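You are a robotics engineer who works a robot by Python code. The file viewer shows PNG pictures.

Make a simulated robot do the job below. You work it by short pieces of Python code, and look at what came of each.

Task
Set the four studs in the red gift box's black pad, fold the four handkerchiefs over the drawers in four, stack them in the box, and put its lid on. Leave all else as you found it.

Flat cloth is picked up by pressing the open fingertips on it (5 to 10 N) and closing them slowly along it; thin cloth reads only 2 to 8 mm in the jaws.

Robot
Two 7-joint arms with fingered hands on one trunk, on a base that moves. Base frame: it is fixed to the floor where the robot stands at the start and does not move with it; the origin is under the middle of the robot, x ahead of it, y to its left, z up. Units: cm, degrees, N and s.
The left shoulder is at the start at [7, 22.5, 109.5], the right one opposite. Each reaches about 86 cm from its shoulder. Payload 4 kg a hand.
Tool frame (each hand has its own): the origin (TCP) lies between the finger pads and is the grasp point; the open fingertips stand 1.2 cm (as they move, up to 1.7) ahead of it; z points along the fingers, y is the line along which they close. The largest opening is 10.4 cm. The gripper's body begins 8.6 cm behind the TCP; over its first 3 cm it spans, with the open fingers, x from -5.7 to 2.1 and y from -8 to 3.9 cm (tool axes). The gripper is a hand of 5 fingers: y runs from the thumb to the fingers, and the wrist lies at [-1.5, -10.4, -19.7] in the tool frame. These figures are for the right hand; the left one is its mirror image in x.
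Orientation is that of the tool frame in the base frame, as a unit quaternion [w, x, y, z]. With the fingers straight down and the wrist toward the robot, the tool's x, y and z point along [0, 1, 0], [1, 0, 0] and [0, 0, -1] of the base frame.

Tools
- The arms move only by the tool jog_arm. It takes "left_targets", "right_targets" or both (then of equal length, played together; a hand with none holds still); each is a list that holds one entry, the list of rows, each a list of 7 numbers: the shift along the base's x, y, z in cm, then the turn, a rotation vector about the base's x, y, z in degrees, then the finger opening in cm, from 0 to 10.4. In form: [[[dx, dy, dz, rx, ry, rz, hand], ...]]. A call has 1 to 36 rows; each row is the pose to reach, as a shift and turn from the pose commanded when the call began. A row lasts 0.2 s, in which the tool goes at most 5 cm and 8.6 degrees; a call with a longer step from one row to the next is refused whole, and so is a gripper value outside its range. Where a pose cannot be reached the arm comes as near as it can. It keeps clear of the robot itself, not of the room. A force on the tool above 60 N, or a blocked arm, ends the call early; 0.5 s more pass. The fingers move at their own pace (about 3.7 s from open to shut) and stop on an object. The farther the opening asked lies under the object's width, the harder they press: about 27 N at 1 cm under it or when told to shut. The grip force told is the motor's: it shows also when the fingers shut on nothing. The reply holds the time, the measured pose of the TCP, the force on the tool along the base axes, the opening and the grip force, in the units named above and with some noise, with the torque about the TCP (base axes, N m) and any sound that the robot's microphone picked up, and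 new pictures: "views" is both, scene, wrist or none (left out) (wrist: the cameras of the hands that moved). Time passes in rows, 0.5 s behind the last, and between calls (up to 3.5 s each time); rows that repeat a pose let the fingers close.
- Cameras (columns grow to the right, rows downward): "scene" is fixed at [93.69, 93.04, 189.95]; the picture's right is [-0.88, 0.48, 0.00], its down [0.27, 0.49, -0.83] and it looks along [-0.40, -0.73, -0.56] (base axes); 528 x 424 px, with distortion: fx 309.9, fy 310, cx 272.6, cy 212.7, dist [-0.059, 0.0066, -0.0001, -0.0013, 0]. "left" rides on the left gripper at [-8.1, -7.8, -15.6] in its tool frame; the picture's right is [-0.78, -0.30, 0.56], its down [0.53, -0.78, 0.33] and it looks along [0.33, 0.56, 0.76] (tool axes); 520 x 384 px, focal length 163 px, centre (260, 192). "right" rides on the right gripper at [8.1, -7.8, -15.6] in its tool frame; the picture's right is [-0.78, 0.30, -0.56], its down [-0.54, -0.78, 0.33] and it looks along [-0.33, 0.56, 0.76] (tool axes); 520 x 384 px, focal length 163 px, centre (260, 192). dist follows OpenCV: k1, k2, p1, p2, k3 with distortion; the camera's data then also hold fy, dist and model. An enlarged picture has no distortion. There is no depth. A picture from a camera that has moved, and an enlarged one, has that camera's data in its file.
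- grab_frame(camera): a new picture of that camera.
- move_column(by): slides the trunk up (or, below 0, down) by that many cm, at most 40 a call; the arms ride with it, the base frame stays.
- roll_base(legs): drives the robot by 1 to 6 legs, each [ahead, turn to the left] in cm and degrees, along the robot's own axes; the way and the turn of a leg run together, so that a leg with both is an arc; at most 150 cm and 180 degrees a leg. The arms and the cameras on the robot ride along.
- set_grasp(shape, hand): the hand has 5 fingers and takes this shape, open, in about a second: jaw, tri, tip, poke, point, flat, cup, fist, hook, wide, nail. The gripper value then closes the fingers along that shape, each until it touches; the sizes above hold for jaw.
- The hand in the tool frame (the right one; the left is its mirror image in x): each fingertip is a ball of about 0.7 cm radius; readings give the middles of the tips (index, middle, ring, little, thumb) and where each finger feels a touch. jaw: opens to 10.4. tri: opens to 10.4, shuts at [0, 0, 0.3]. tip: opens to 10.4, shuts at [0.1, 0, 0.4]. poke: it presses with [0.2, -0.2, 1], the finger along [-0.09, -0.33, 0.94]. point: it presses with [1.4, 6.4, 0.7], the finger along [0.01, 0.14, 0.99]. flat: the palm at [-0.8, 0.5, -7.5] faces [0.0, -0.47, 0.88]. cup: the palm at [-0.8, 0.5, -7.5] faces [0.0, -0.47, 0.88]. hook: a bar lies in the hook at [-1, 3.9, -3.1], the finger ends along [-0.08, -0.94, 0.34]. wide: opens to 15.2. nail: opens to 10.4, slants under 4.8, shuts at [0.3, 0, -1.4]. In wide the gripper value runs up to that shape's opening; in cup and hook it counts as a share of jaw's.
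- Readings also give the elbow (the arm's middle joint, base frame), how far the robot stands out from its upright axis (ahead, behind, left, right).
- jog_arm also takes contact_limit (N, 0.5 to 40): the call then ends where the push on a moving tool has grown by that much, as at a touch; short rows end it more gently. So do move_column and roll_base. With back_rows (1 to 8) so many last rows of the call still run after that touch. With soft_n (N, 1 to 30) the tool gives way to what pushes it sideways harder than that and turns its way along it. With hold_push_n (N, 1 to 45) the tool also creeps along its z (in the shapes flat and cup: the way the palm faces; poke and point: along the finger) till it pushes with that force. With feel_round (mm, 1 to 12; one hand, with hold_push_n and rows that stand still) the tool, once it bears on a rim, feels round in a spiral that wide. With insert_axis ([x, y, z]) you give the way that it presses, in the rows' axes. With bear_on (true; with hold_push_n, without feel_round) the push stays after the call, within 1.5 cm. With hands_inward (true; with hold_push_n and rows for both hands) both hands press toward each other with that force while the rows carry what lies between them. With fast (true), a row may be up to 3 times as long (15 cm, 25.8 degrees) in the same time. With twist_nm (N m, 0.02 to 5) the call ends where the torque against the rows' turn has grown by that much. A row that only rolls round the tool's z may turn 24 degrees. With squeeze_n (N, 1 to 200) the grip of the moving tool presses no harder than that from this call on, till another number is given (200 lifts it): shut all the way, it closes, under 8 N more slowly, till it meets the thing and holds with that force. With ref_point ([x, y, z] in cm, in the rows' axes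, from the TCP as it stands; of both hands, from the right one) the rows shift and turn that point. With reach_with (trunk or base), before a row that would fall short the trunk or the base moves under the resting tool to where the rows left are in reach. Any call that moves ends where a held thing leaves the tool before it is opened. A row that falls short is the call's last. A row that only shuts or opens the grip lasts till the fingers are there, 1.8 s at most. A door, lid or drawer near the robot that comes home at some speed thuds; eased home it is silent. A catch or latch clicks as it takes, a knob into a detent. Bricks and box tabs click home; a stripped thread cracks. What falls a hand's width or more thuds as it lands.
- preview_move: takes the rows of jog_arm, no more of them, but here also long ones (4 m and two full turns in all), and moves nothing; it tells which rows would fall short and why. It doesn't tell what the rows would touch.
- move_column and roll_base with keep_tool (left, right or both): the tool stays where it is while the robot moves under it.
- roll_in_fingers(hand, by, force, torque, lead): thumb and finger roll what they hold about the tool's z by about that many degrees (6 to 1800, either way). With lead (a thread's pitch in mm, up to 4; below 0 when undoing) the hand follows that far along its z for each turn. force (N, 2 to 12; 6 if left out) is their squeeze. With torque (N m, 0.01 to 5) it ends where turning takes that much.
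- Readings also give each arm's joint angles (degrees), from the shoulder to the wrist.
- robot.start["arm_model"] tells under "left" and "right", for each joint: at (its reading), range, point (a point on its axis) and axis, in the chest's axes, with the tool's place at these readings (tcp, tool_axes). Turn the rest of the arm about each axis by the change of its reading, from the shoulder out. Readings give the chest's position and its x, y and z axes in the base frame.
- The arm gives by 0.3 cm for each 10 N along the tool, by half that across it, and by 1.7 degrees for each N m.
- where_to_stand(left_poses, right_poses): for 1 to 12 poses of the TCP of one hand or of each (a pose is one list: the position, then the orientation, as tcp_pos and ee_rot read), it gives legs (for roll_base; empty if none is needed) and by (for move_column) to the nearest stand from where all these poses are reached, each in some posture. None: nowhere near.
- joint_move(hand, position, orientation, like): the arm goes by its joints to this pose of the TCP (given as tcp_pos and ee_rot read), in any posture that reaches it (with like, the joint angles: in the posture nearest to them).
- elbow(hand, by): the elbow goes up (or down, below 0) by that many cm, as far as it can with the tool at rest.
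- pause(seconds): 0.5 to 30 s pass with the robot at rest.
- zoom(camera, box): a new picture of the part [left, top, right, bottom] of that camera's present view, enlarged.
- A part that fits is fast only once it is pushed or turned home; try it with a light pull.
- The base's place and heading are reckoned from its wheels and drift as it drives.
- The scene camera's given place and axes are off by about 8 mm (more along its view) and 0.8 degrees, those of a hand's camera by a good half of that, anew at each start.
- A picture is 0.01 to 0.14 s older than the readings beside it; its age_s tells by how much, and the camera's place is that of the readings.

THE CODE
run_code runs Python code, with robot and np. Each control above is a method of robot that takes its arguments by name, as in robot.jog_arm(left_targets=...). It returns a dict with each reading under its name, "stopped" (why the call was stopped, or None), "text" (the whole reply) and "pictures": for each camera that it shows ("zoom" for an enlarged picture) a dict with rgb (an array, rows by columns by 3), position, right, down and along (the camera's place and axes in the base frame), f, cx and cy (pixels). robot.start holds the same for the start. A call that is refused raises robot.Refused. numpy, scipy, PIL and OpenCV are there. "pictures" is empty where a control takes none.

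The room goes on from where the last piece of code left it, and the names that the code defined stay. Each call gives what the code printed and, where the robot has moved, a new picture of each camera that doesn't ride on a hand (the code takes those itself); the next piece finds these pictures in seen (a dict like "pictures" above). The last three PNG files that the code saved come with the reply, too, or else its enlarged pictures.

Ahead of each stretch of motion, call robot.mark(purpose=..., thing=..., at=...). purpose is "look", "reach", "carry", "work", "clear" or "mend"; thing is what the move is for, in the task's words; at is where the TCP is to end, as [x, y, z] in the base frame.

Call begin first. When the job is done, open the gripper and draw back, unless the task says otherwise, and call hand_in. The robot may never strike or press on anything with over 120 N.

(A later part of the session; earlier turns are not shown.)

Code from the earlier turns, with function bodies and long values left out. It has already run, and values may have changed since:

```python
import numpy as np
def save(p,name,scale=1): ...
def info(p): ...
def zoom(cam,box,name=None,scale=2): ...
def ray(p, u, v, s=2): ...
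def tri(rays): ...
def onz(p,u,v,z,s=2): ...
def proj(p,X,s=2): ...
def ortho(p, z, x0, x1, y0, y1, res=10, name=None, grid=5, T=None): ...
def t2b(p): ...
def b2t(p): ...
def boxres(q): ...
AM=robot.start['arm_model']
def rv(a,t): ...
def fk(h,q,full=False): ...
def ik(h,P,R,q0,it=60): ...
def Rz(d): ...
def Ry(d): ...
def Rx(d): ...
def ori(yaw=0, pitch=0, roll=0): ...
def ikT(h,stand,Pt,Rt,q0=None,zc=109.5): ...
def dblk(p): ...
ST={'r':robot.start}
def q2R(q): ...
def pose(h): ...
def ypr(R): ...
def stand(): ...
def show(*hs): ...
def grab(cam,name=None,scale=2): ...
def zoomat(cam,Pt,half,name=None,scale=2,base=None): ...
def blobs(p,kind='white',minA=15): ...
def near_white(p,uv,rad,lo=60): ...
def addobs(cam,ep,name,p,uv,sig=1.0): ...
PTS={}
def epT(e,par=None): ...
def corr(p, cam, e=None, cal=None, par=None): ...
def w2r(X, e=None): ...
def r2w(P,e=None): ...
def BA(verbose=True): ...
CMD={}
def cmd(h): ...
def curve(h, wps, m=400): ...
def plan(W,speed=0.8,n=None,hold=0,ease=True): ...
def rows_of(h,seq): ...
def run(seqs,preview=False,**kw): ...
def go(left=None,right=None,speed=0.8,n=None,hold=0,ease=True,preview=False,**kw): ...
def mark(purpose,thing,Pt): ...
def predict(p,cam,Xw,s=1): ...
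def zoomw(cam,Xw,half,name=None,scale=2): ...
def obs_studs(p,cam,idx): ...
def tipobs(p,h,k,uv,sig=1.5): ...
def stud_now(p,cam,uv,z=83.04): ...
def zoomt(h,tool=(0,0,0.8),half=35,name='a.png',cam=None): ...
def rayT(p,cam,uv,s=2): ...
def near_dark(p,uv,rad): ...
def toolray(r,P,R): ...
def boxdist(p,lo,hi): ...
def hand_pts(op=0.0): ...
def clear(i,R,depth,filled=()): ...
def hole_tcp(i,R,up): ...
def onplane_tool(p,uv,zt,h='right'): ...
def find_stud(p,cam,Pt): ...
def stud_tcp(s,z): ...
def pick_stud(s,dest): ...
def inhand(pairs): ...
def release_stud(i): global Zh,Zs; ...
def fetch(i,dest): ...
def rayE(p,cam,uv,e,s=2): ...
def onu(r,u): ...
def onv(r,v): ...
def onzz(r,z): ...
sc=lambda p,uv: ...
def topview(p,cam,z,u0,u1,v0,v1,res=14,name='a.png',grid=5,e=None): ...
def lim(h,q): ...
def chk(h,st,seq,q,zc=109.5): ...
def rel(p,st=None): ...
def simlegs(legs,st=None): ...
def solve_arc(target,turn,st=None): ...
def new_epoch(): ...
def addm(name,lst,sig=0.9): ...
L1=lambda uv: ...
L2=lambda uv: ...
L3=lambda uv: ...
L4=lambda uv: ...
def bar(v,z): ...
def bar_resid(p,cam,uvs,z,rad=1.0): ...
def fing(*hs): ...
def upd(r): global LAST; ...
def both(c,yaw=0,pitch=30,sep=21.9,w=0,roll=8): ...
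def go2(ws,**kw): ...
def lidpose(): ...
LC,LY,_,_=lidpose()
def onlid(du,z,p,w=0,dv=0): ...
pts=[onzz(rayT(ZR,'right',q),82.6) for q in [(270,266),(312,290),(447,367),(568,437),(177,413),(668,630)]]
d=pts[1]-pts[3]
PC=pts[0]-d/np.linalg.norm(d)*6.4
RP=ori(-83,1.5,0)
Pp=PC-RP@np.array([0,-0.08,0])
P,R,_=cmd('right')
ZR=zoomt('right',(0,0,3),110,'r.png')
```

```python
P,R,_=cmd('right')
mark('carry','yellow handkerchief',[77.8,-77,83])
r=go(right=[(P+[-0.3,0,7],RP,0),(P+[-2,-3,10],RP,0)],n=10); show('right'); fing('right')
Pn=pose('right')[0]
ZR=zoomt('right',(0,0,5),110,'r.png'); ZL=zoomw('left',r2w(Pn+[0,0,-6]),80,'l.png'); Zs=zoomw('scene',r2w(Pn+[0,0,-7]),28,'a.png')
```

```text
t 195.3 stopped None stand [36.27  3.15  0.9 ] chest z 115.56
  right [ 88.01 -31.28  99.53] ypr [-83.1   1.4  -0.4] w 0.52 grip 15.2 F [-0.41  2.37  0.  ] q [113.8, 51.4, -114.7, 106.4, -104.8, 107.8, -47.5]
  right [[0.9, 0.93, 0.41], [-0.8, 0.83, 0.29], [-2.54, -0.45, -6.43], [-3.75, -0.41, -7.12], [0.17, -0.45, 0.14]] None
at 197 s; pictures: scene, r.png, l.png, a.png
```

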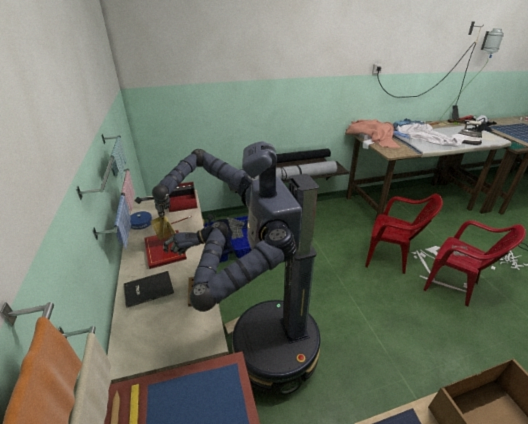

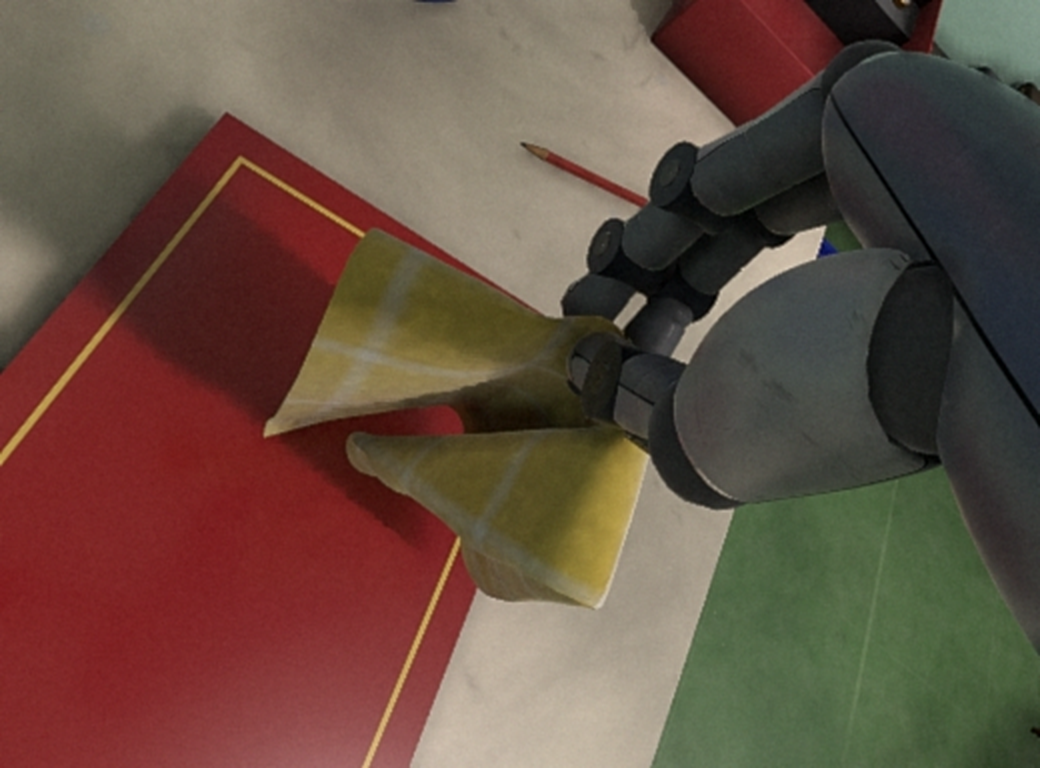

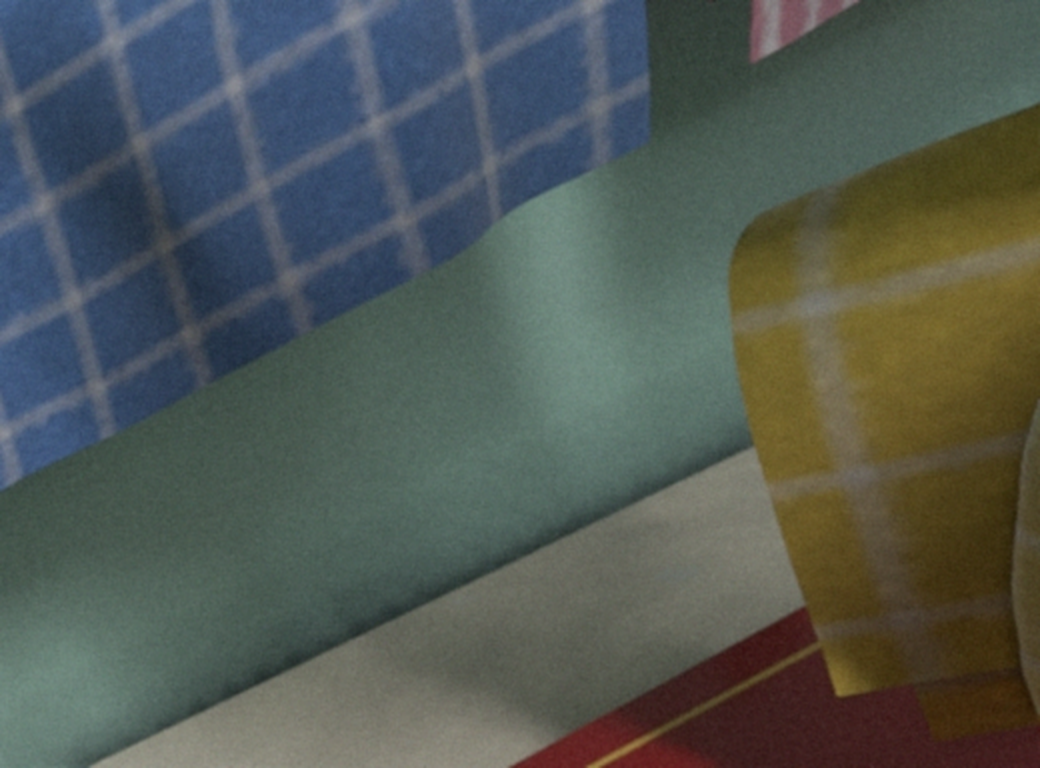

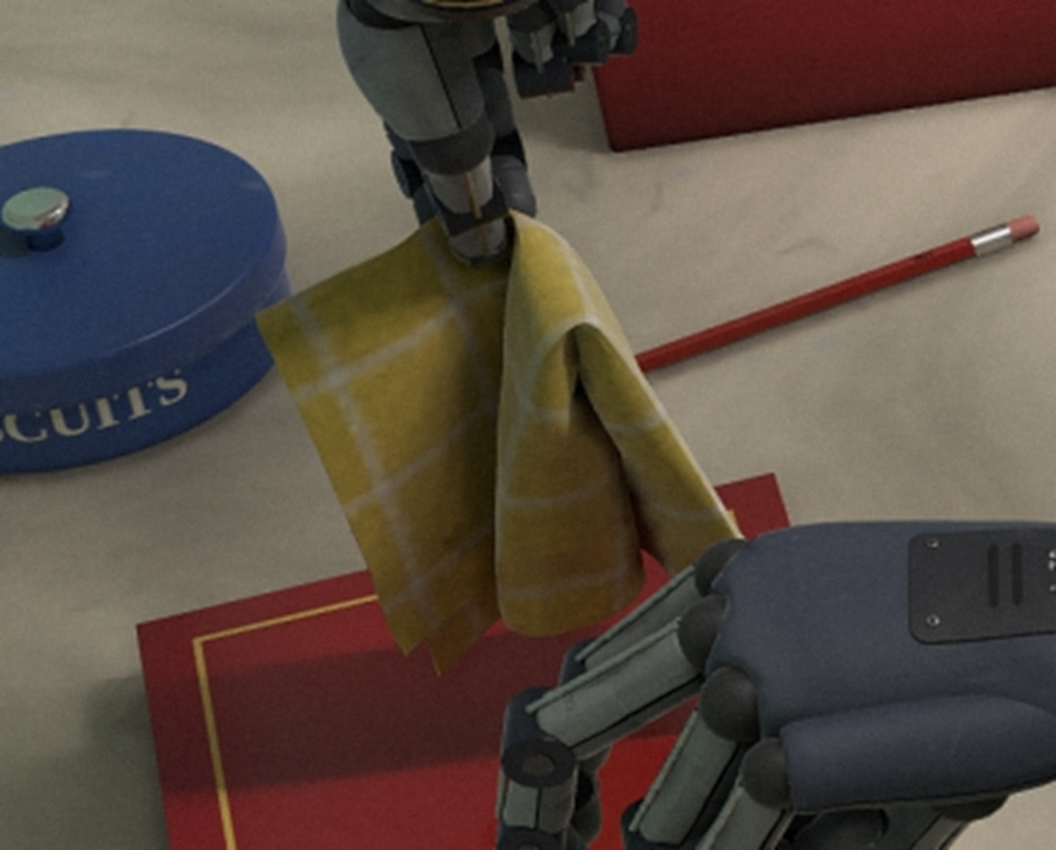

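```python
ZR=zoomt('right',(0.5,-2,6),65,'r.png'); grab('left','l.png'); Zs=zoomw('scene',r2w(Pn+[0,0,-7]),20,'a.png')
```

```text
at 198 s; pictures: r.png, l.png, a.png
```

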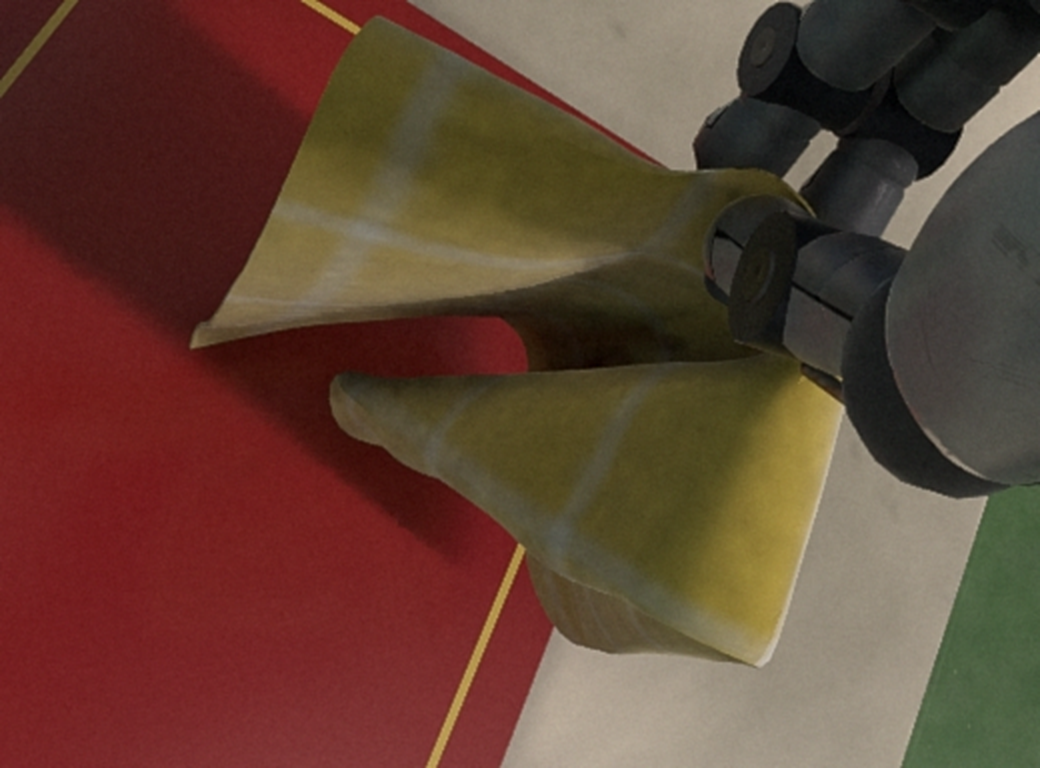

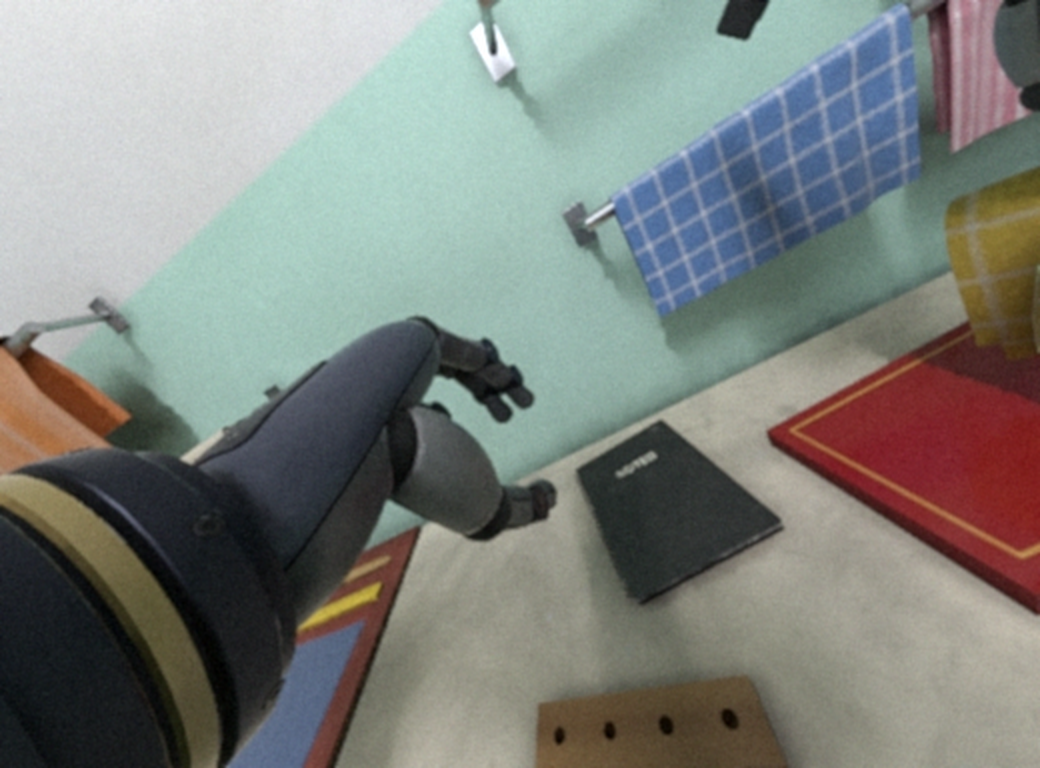

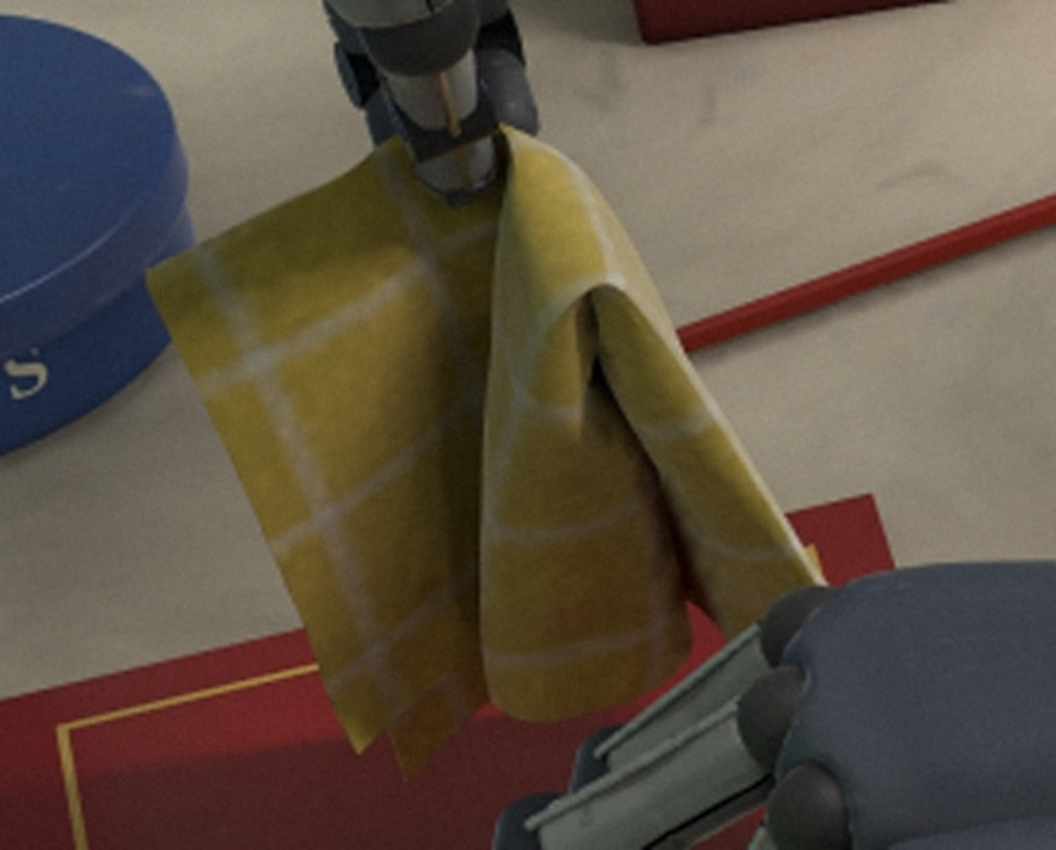

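```python
Pn,Rn=pose('right')
for n,a,b in [('M',(765,663),(613,281)),('farend',(374,17),(150,268)),('farcorner',(191,348),(359,753)),('pleat x',(563,542),(520,398)),('pleat x2',(436,443),(495,536)),('pleat bot',(340,415),(505,712)),('far x',(360,235),(260,362))]:
    X,e=tri([rayT(ZR,'right',a),rayT(Zs,'scene',b)]); print(n,X,X-Pn,e)
```

```text
M [ 85.25 -26.41  98.83] [-2.76  4.86 -0.7 ] [0. 0.]
farend [ 94.04 -30.62  98.08] [ 6.03  0.65 -1.45] [0.03 0.03]
farcorner [ 92.29 -28.51  87.12] [  4.28   2.77 -12.41] [0.05 0.05]
pleat x [ 87.44 -26.94  96.15] [-0.57  4.33 -3.38] [0.04 0.04]
pleat x2 [ 88.66 -28.2   92.09] [ 0.65  3.08 -7.44] [0.03 0.03]
pleat bot [ 89.33 -28.94  87.23] [  1.32   2.34 -12.3 ] [0.07 0.07]
far x [ 92.27 -28.61  96.8 ] [ 4.26  2.66 -2.73] [0.08 0.08]
at 198 s; pictures: none, as the robot has not moved
```

```python
def boxframe():
    a,b,c=w2r(PTS['t00']),w2r(PTS['t10']),w2r(PTS['t01']); d=(b-a)/np.linalg.norm(b-a); e=(a-c)/np.linalg.norm(a-c)
    yaw=np.degrees((np.arctan2(d[1],d[0])+np.arctan2(-e[0],e[1]))/2); o=(a+b)/2; o[2]=0
    return o,yaw
BO,BY=boxframe(); print(BO,BY)
def inbox(d,z,du=0): return BO+Rz(BY)@np.array([du,-d,z])
W1=[(inbox(-12,96.5,1),ori(-76,-8),0),(inbox(-2.5,93.6),ori(-70,-16),0)]
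W2=[(inbox(2.5,92.1),ori(-70,-22),0),(inbox(4.9,89.8),ori(-70,-24),0),(inbox(7.2,88.6),ori(-72,-22),0)]
W3=[(inbox(10.5,85),ori(-80,-10),0),(inbox(13.6,82.7),ori(-88,0),0)]
t=go(right=W1+W2+W3,preview=True); print(t)
if t.startswith('every'):
    r=go(right=W1,speed=0.55); show('right')
    r=go(right=W2,n=12); show('right')
    Pn=pose('right')[0]
    ZR=zoomw('right',r2w(inbox(2,87)),110,'r.png'); Zs=zoomw('scene',r2w(inbox(3,86)),24,'a.png')
```

```text
[ 78.02 -64.54   0.  ] -0.44590603085638875
every row is in reach
right fingertips at the last pose, as now bent (base frame): [[60.5, -93.7, 81.9], [58.7, -93.3, 82.0], [57.4, -91.9, 88.8], [56.3, -91.6, 89.4], [60.0, -92.3, 82.2]]
t 201.1 stopped None stand [36.27  3.15  0.9 ] chest z 115.56
  right [ 77.97 -62.04  93.18] ypr [-70.  -16.2  -0.4] w 0.52 grip 15.2 F [-0.46  0.72  1.1 ] q [112.9, 93.3, -112.2, 84.5, -110.1, 81.3, -116.4]
t 204.0 stopped None stand [36.27  3.15  0.9 ] chest z 115.56
  right [ 77.94 -71.74  88.2 ] ypr [-71.9 -22.2  -0.6] w 0.52 grip 15.5 F [-1.05  0.59  1.9 ] q [99.3, 80.0, -116.0, 46.3, -87.1, 67.8, -139.9]
at 205 s; pictures: scene, r.png, a.png
```

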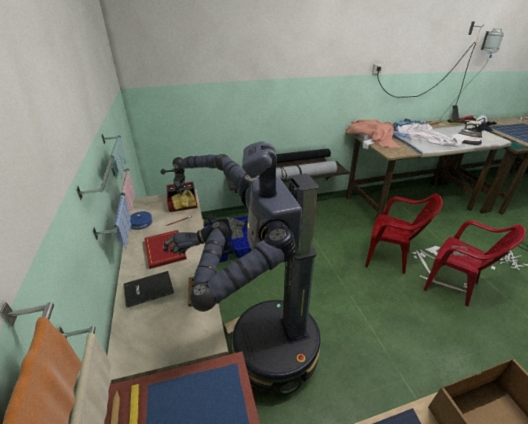

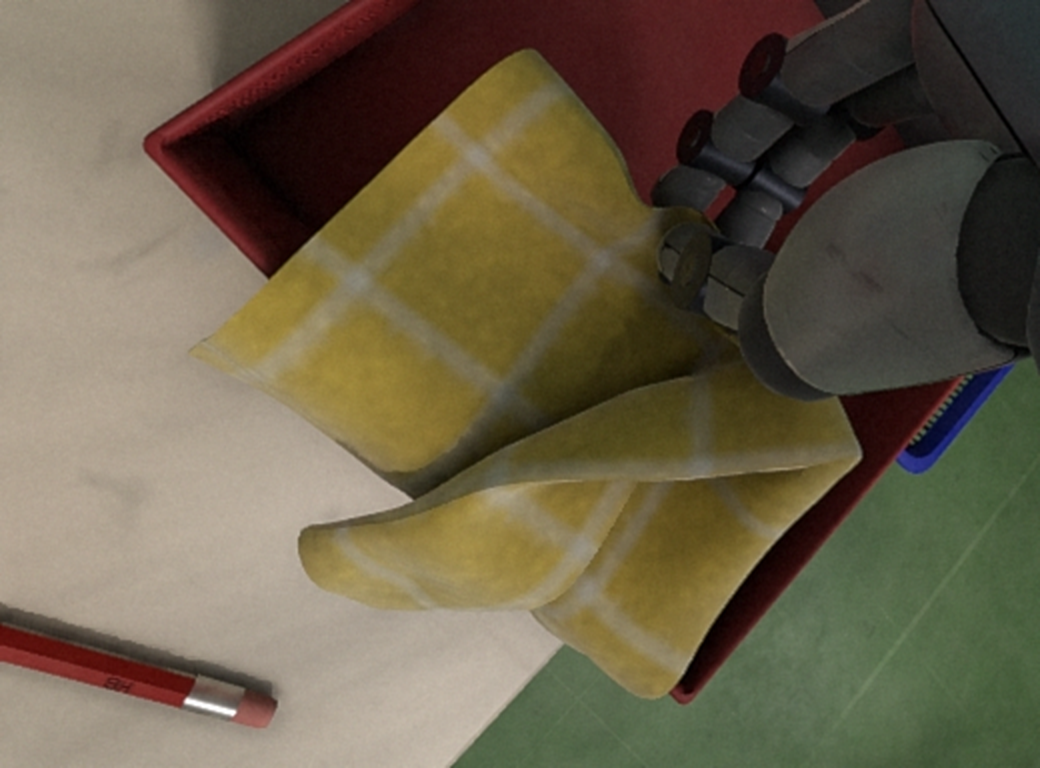

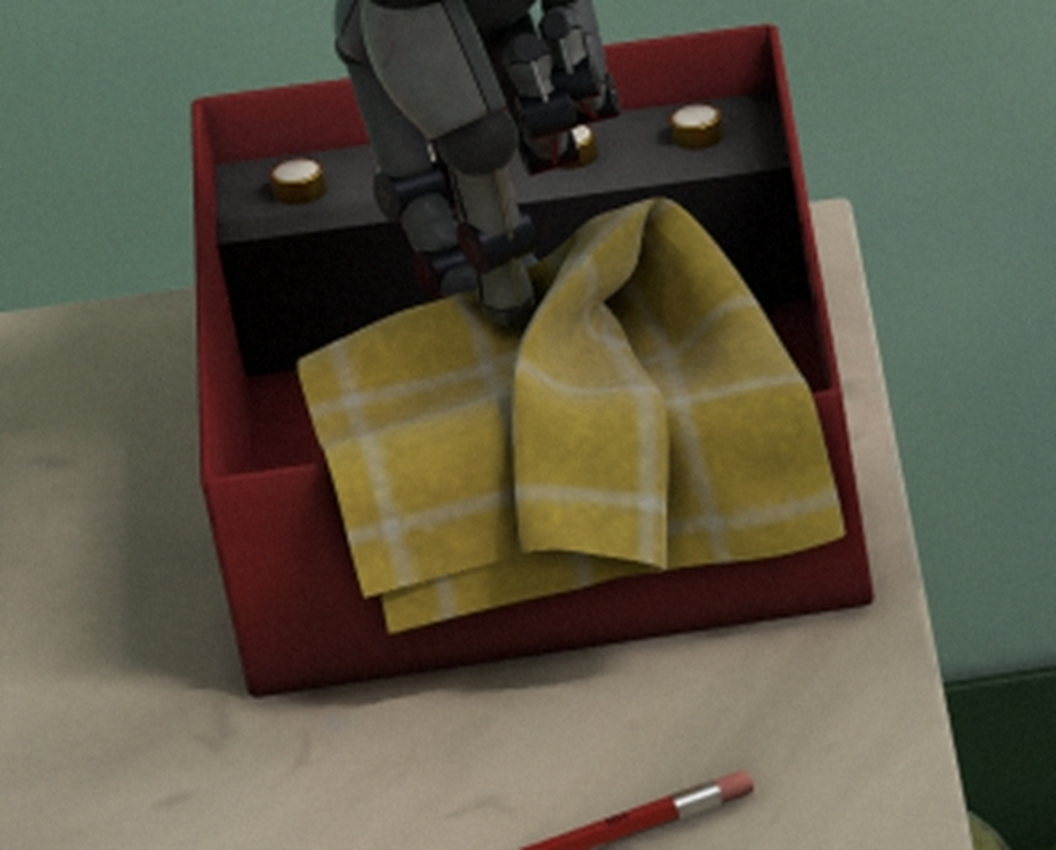

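```python
W3=[(inbox(10.6,85.4,0.3),ori(-66,-10),0),(inbox(13.7,82.8,0.3),ori(-66,2),0)]
t=go(right=W3,preview=True); print(t)
if t.startswith('every'):
    r=go(right=W3,n=12); show('right')
    ZR=zoomw('right',r2w(inbox(8,81)),110,'r.png'); Zs=zoomw('scene',r2w(inbox(8,84)),24,'a.png')
```

```text
every row is in reach
right fingertips at the last pose, as now bent (base frame): [[61.1, -93.6, 82.0], [59.3, -93.7, 82.2], [57.5, -92.8, 88.9], [56.3, -92.9, 89.5], [60.1, -92.4, 82.3]]
t 207.5 stopped None stand [36.27  3.15  0.9 ] chest z 115.56
  right [ 78.16 -78.19  82.39] ypr [-65.9   1.7  -0.7] w 0.52 grip 6.9 F [-1.51  2.74  0.4 ] q [89.3, 83.6, -121.1, 54.0, -105.6, 36.5, -123.8]
at 208 s; pictures: scene, r.png, a.png
```

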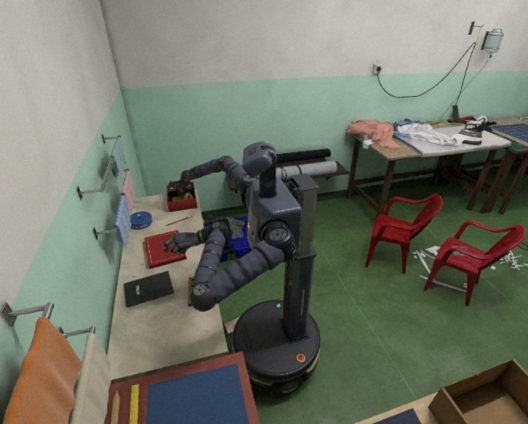

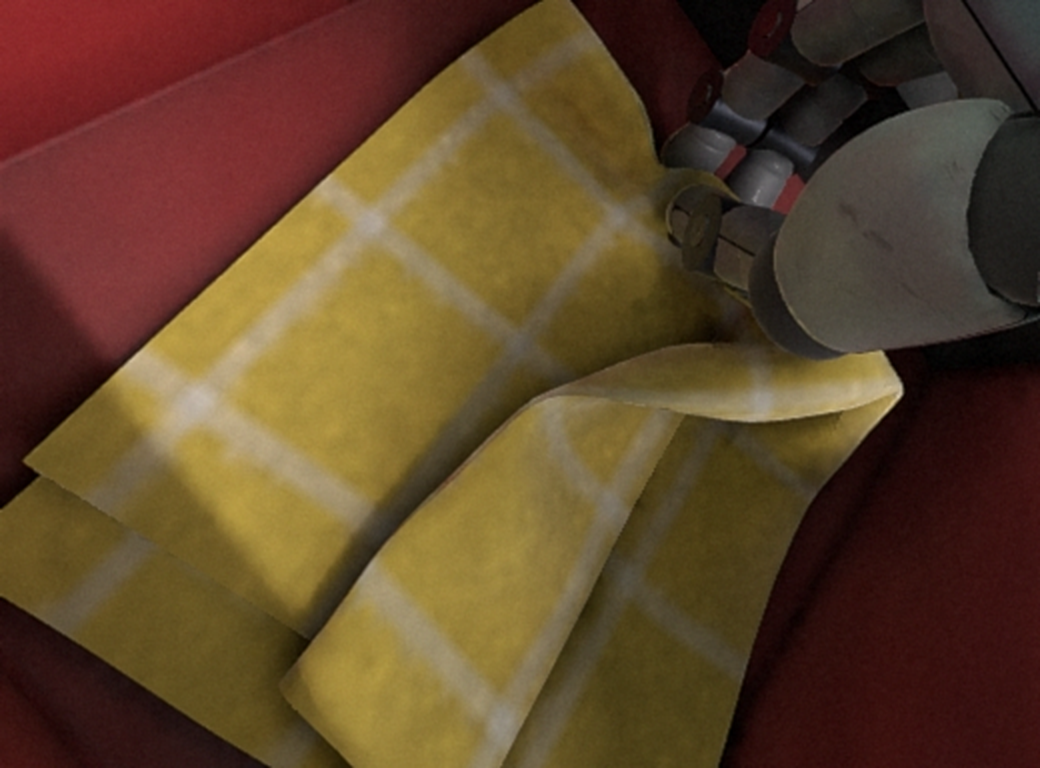

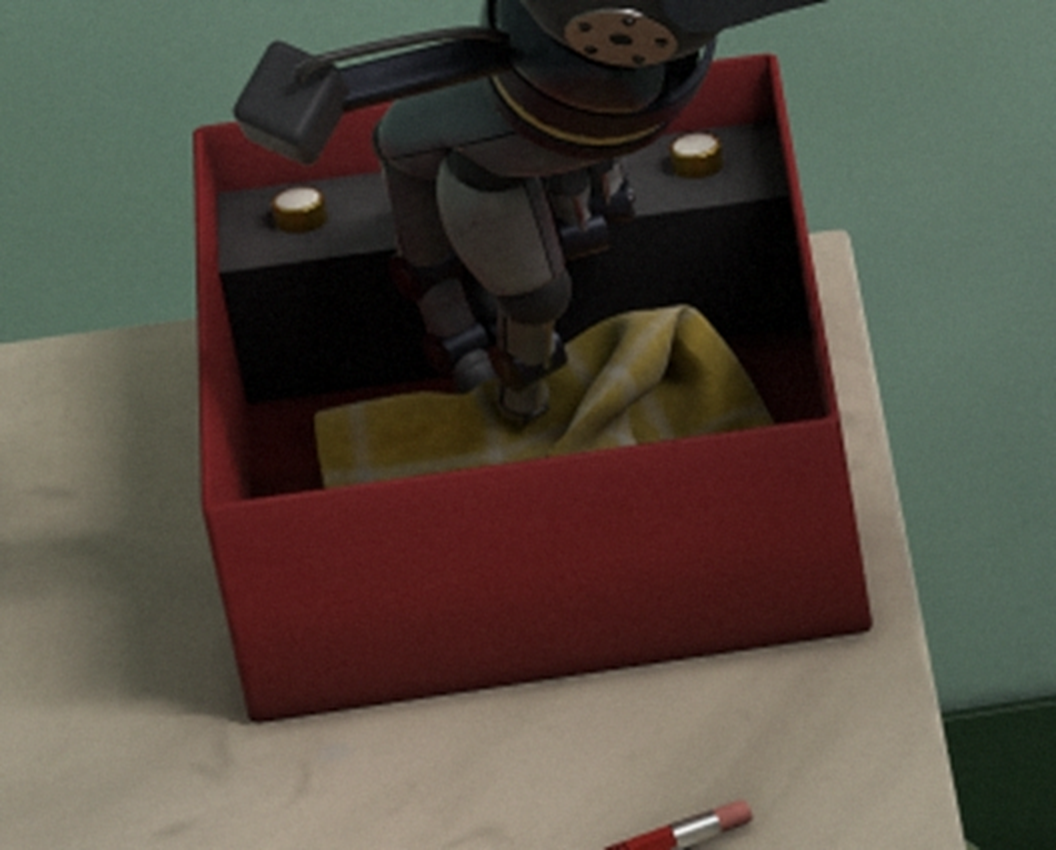

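```python
CMD.clear(); P,R=pose('right'); CMD['right']=(P,R,0)
mark('clear','yellow handkerchief',P+[0,3,7])
r=go(right=[(P+[0,0,0.5],R,2.6)],n=5,hold=1); show('right'); fing('right')
r=go(right=[(P+[0,0,3],R,2.6),(P+[0,2.5,7],ori(-75,2),2.6)],n=6); show('right')
ZR=zoomw('right',r2w(inbox(8,81)),110,'r.png'); Zs=zoomw('scene',r2w(inbox(8,84)),24,'a.png')
_=topview(ZR,'right',80.9,66,90,-86,-61,30,'b.png',2)
```

```text
t 209.4 stopped None stand [36.27  3.15  0.9 ] chest z 115.56
  right [ 78.17 -78.27  82.86] ypr [-65.9   1.5  -0.6] w 2.7 grip 0.0 F [-0.08  0.39 -0.7 ] q [90.0, 83.9, -120.6, 54.2, -105.7, 37.4, -124.5]
  right [[0.79, 1.88, 0.41], [-0.86, 2.21, 0.41], [-2.51, -0.75, -5.56], [-3.6, -0.85, -6.23], [0.01, -2.08, 0.22]] None
t 211.1 stopped None stand [36.27  3.15  0.9 ] chest z 115.56
  right [ 78.13 -75.8   89.44] ypr [-75.2   2.    0.4] w 2.63 grip 0.1 F [-1.38  0.22 -1.  ] q [98.8, 90.0, -111.8, 67.3, -121.0, 57.4, -112.8]
at 211 s; pictures: scene, r.png, a.png, b.png
```

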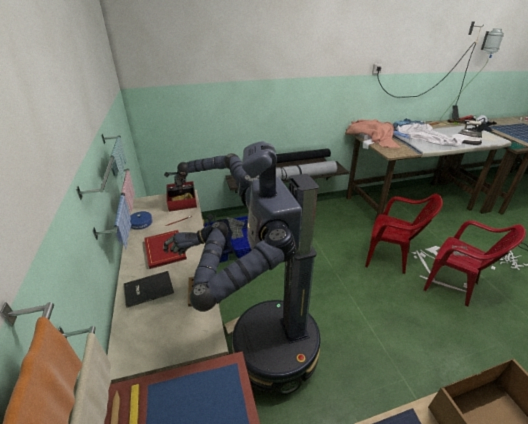

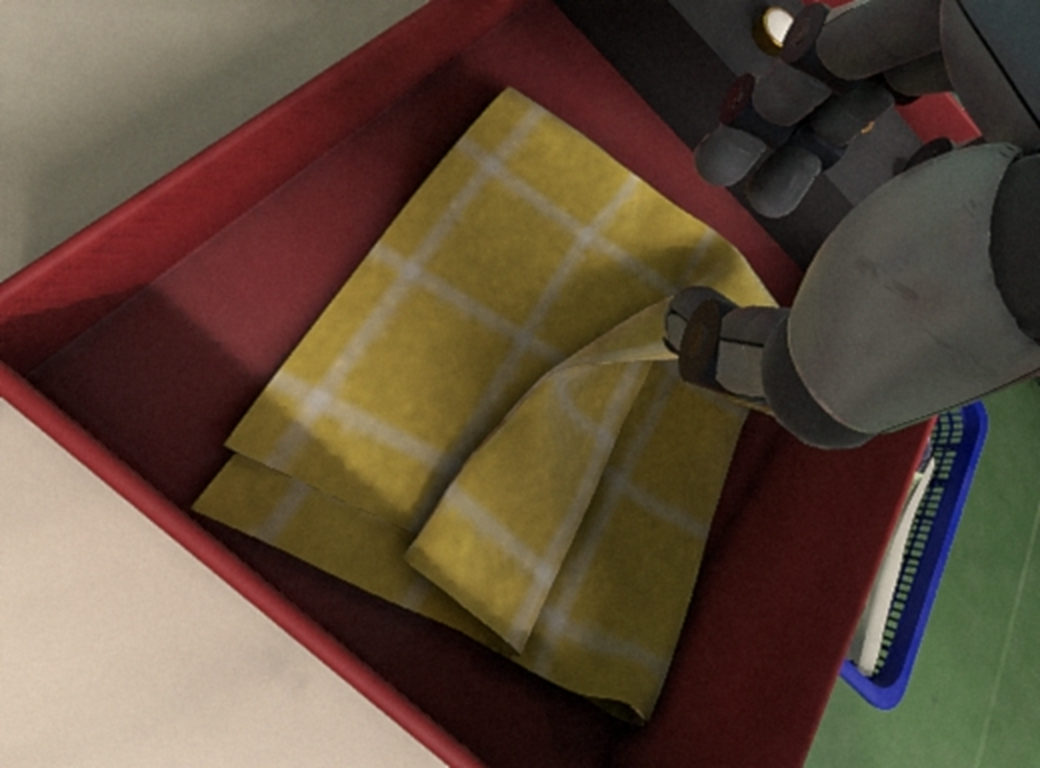

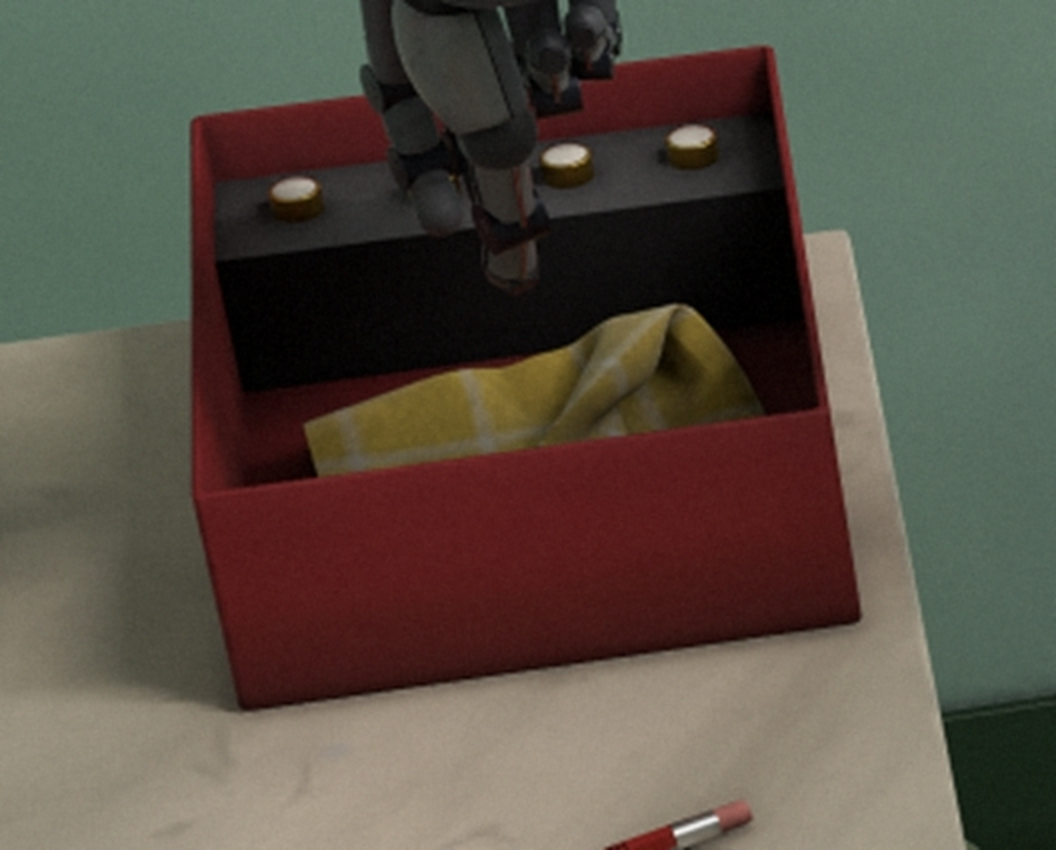

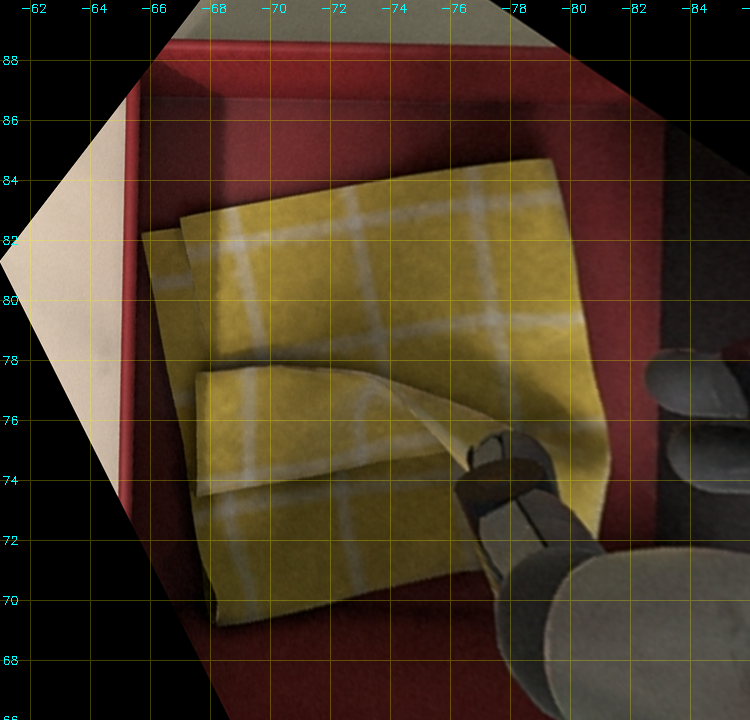

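```python
ZR_old=ZR
RS=ori(-32,-1); ydir=RS[:,1]*[1,1,0]
F0=np.array([80.9,-76.3,0])
def sweep_pose(w,z): 
    P=F0-ydir*(w/2+0.7); P[2]=z; return (P,RS,w)
mark('mend','yellow handkerchief',sweep_pose(9.5,82.35)[0])
W=[sweep_pose(0.8,85.2)]
t=go(right=W+[sweep_pose(.8,82.3),sweep_pose(9.5,82.3)],preview=True); print(t)
if t.startswith('every'):
    r=go(right=W,speed=0.7); show('right')
    ZR=zoomw('right',r2w(inbox(9,81)),110,'r.png'); Zs=zoomw('scene',r2w(inbox(8,84)),24,'a.png')
```

```text
right hand would fall short: row 8, 9, 10, 11 (row 8: joint 7 at its end (1 is at the shoulder); short by 1.1 cm and 6.0 degrees; another posture of the arm reaches the last pose; with reach_with the robot looks for a place from which the rows are in reach)
right fingertips at the last pose, as now bent (base frame): [[61.1, -88.5, 81.9], [60.0, -89.8, 81.9], [57.0, -89.2, 87.9], [56.2, -89.9, 88.5], [57.7, -86.3, 82.1]]
at 211 s; pictures: scene
```

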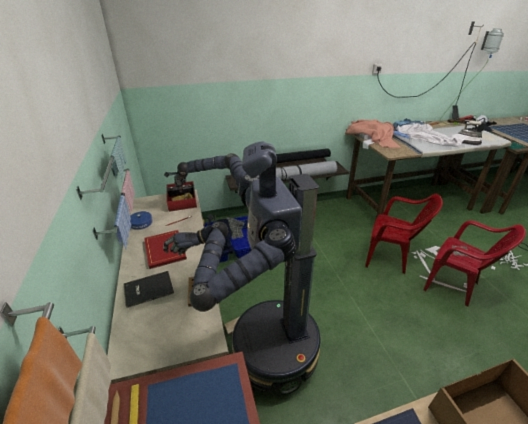

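```python
show('left','right')
ps=grab('scene','s.png')
pr=grab('right','r.png')
```

```text
t 211.1 stopped None stand [36.27  3.15  0.9 ] chest z 115.56
  left [ 82.99   2.99 103.11] ypr [ 0.  34.9 -8.1] w 4.11 grip 0.0 F [-1.98  0.19 -1.  ] q [76.2, 20.6, -84.9, 136.4, 6.7, -108.7, 92.8]
  right [ 78.13 -75.8   89.44] ypr [-75.2   2.    0.4] w 2.63 grip 0.1 F [-1.38  0.22 -1.  ] q [98.8, 90.0, -111.8, 67.3, -121.0, 57.4, -112.8]
at 211 s; pictures: s.png, r.png
```

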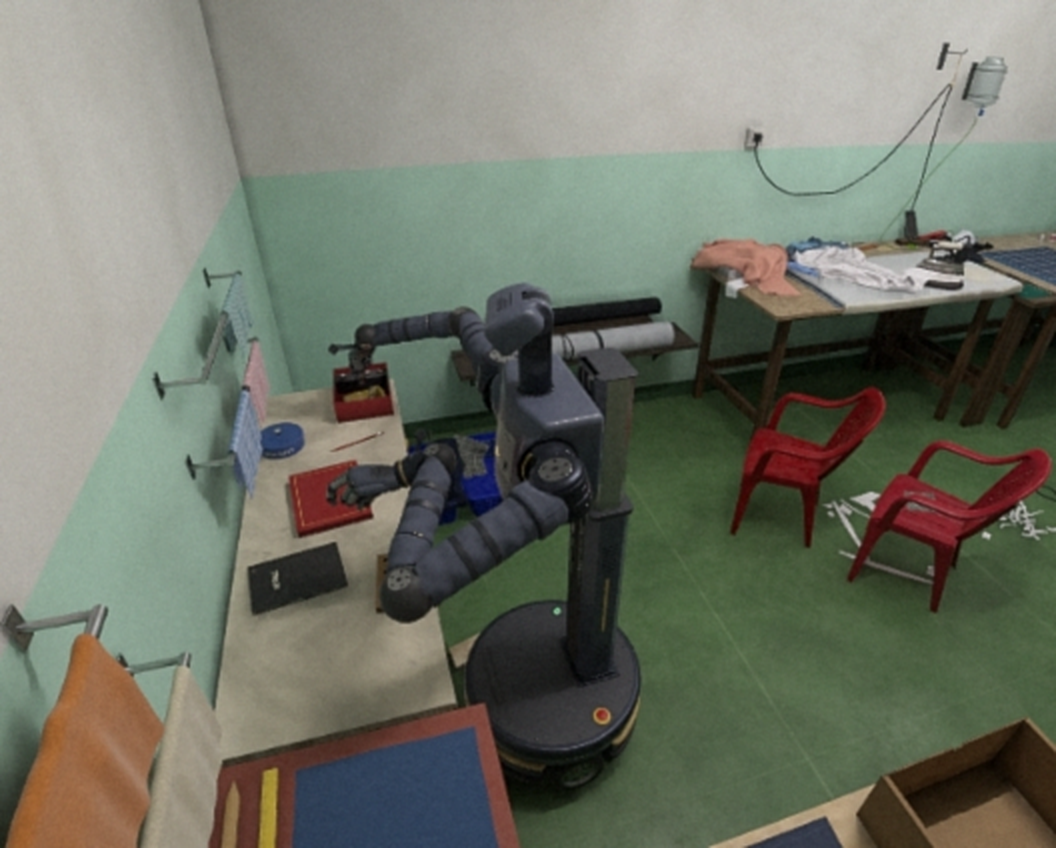

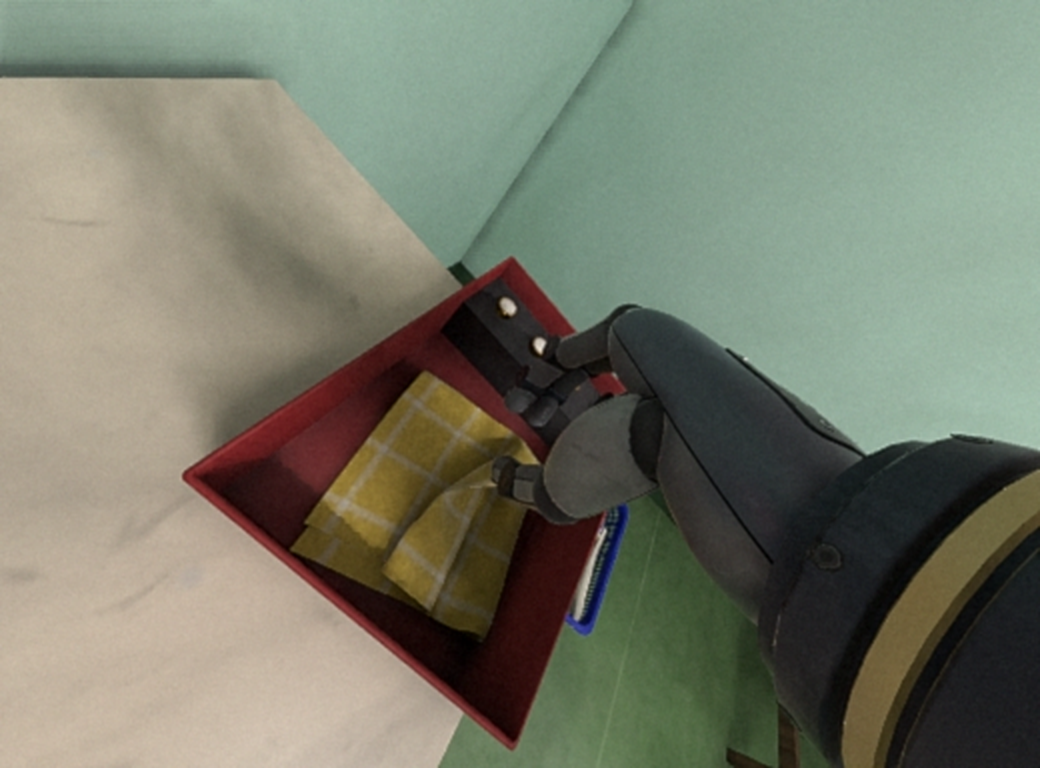

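```python
p1=zoomw('right',r2w(np.array([76,-73,81.5])),80,'a.png')
topview(p1,'right',81.3,66,90,-90,-62,res=26,name='b.png',grid=2)
print({h:AM[h].get('range') for h in AM} if isinstance(AM['right'],dict) else AM)
fing('right')
```

```text
{'left': [[-66.0, 170.0], [-23.0, 147.0], [-147.0, 147.0], [2.0, 144.0], [-164.0, 164.0], [-115.0, 115.0], [-172.0, 172.0]], 'right': [[-66.0, 170.0], [-23.0, 147.0], [-147.0, 147.0], [2.0, 144.0], [-164.0, 164.0], [-115.0, 115.0], [-172.0, 172.0]]}
  right [[0.79, 1.88, 0.41], [-0.91, 1.96, 0.39], [-2.51, -0.75, -5.56], [-3.6, -0.85, -6.23], [0.01, -2.08, 0.22]] None
at 211 s; pictures: a.png, b.png
```

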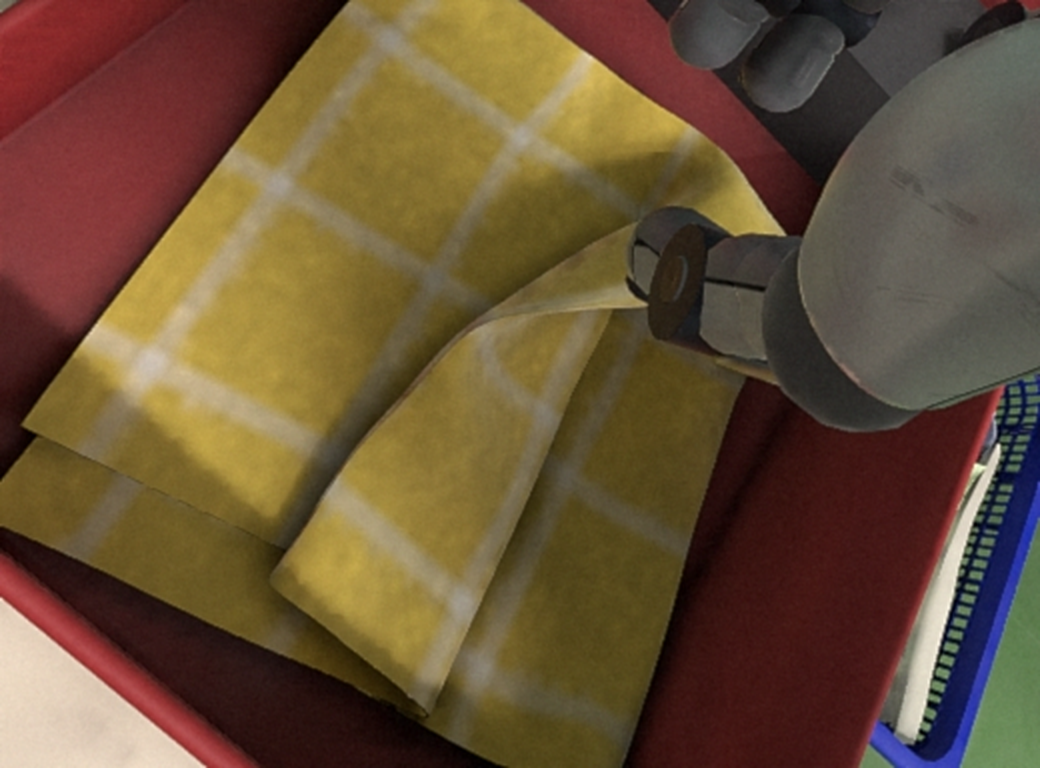

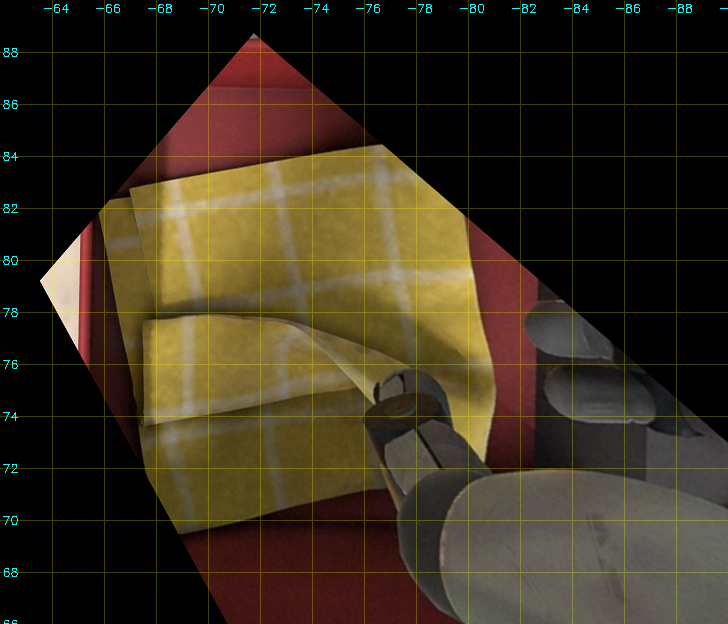

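```python
CMD.clear()
def thumb_pose(T,w,z,yaw,pitch=-1,roll=0):
    R=ori(yaw,pitch,roll); y=Rz(yaw)@np.array([1,0,0.])
    P=np.array([T[0],T[1],z])+y*(w/2+0.75); return (P,R,w)
for yaw in (-40,-44,-48,-52):
    A=[thumb_pose((78.9,-75.6),1.0,86.5,yaw),thumb_pose((78.9,-75.6),1.0,82.35,yaw)]
    B=[thumb_pose((75.3,-73.4),3.8,82.35,yaw),thumb_pose((71.7,-71.3),6.5,82.5,yaw)]
    print(yaw,[np.round(a[0],1) for a in A+B]); print(go(right=A+B,preview=True)[:400])
    q=np.array(ST['r']['right_joint_angles'] if 'right_joint_angles' in ST['r'] else [98.8,90,-111.8,67.3,-121,57.4,-112.8])
    for P,R,w in A+B:
        q,e=ikT('right',stand(),P,R,q,115.5); print('   ',np.round(q),round(e,2))
```

```text
-40 [array([ 79.9, -76.4,  86.5]), array([ 79.9, -76.4,  82.4]), array([ 77.3, -75.1,  82.4]), array([ 74.8, -73.9,  82.5])]
every row is in reach
right fingertips at the last pose, as now bent (base frame): [[59.5, -88.8, 82.0], [58.2, -90.0, 82.0], [55.3, -88.9, 88.1], [54.4, -89.5, 88.7], [56.4, -86.2, 82.2]]
    [  71.   87.  -90.   52.  -83.   39. -170.] 1.27
    [  50.   83.  -73.   48.  -81.   34. -170.] 2.15
    [  42.   90.  -71.   58.  -81.   30. -169.] 0.0
    [  39.   95.  -73.   66.  -81.   26. -164.] 0.0
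-44 [array([ 79.8, -76.5,  86.5]), array([ 79.8, -76.5,  82.4]), array([ 77.2, -75.2,  82.4]), array([ 74.6, -74.1,  82.5])]
every row is in reach
right fingertips at the last pose, as now bent (base frame): [[59.2, -89.1, 82.0], [57.8, -90.2, 82.0], [55.0, -88.9, 88.1], [54.1, -89.4, 88.7], [56.3, -86.3, 82.2]]
    [  72.   87.  -91.   53.  -88.   39. -165.] 0.0
    [  56.   83.  -81.   49.  -85.   34. -167.] 0.0
    [  48.   90.  -76.   59.  -87.   31. -160.] 0.0
    [  40.   95.  -73.   67.  -88.   27. -155.] 0.0
-48 [array([ 79.7, -76.5,  86.5]), array([ 79.7, -76.5,  82.4]), array([ 77.1, -75.4,  82.4]), array([ 74.4, -74.3,  82.5])]
every row is in reach
right fingertips at the last pose, as now bent (base frame): [[58.8, -89.4, 82.0], [57.4, -90.3, 82.0], [54.7, -88.9, 88.1], [53.7, -89.3, 88.7], [56.1, -86.3, 82.2]]
    [  73.   87.  -91.   54.  -93.   40. -157.] 0.0
    [  59.   84.  -83.   50.  -90.   35. -158.] 0.0
    [  49.   90.  -77.   60.  -93.   32. -152.] 0.0
    [  39.   95.  -73.   68.  -94.   28. -146.] 0.0
-52 [array([ 79.7, -76.6,  86.5]), array([ 79.7, -76.6,  82.4]), array([ 76.9, -75.5,  82.4]), array([ 74.2, -74.5,  82.5])]
every row is in reach
right fingertips at the last pose, as now bent (base frame): [[58.5, -89.6, 82.0], [57.0, -90.5, 82.0], [54.4, -88.8, 88.1], [53.4, -89.2, 88.7], [56.0, -86.4, 82.2]]
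    [  73.   87.  -92.   55.  -98.   42. -150.] 0.0
    [  60.   84.  -84.   51.  -95.   36. -150.] 0.0
    [  51.   90.  -78.   61.  -98.   34. -144.] 0.0
    [  40.   95.  -73.   69.  -99.   30. -138.] 0.0
at 211 s; pictures: scene
```

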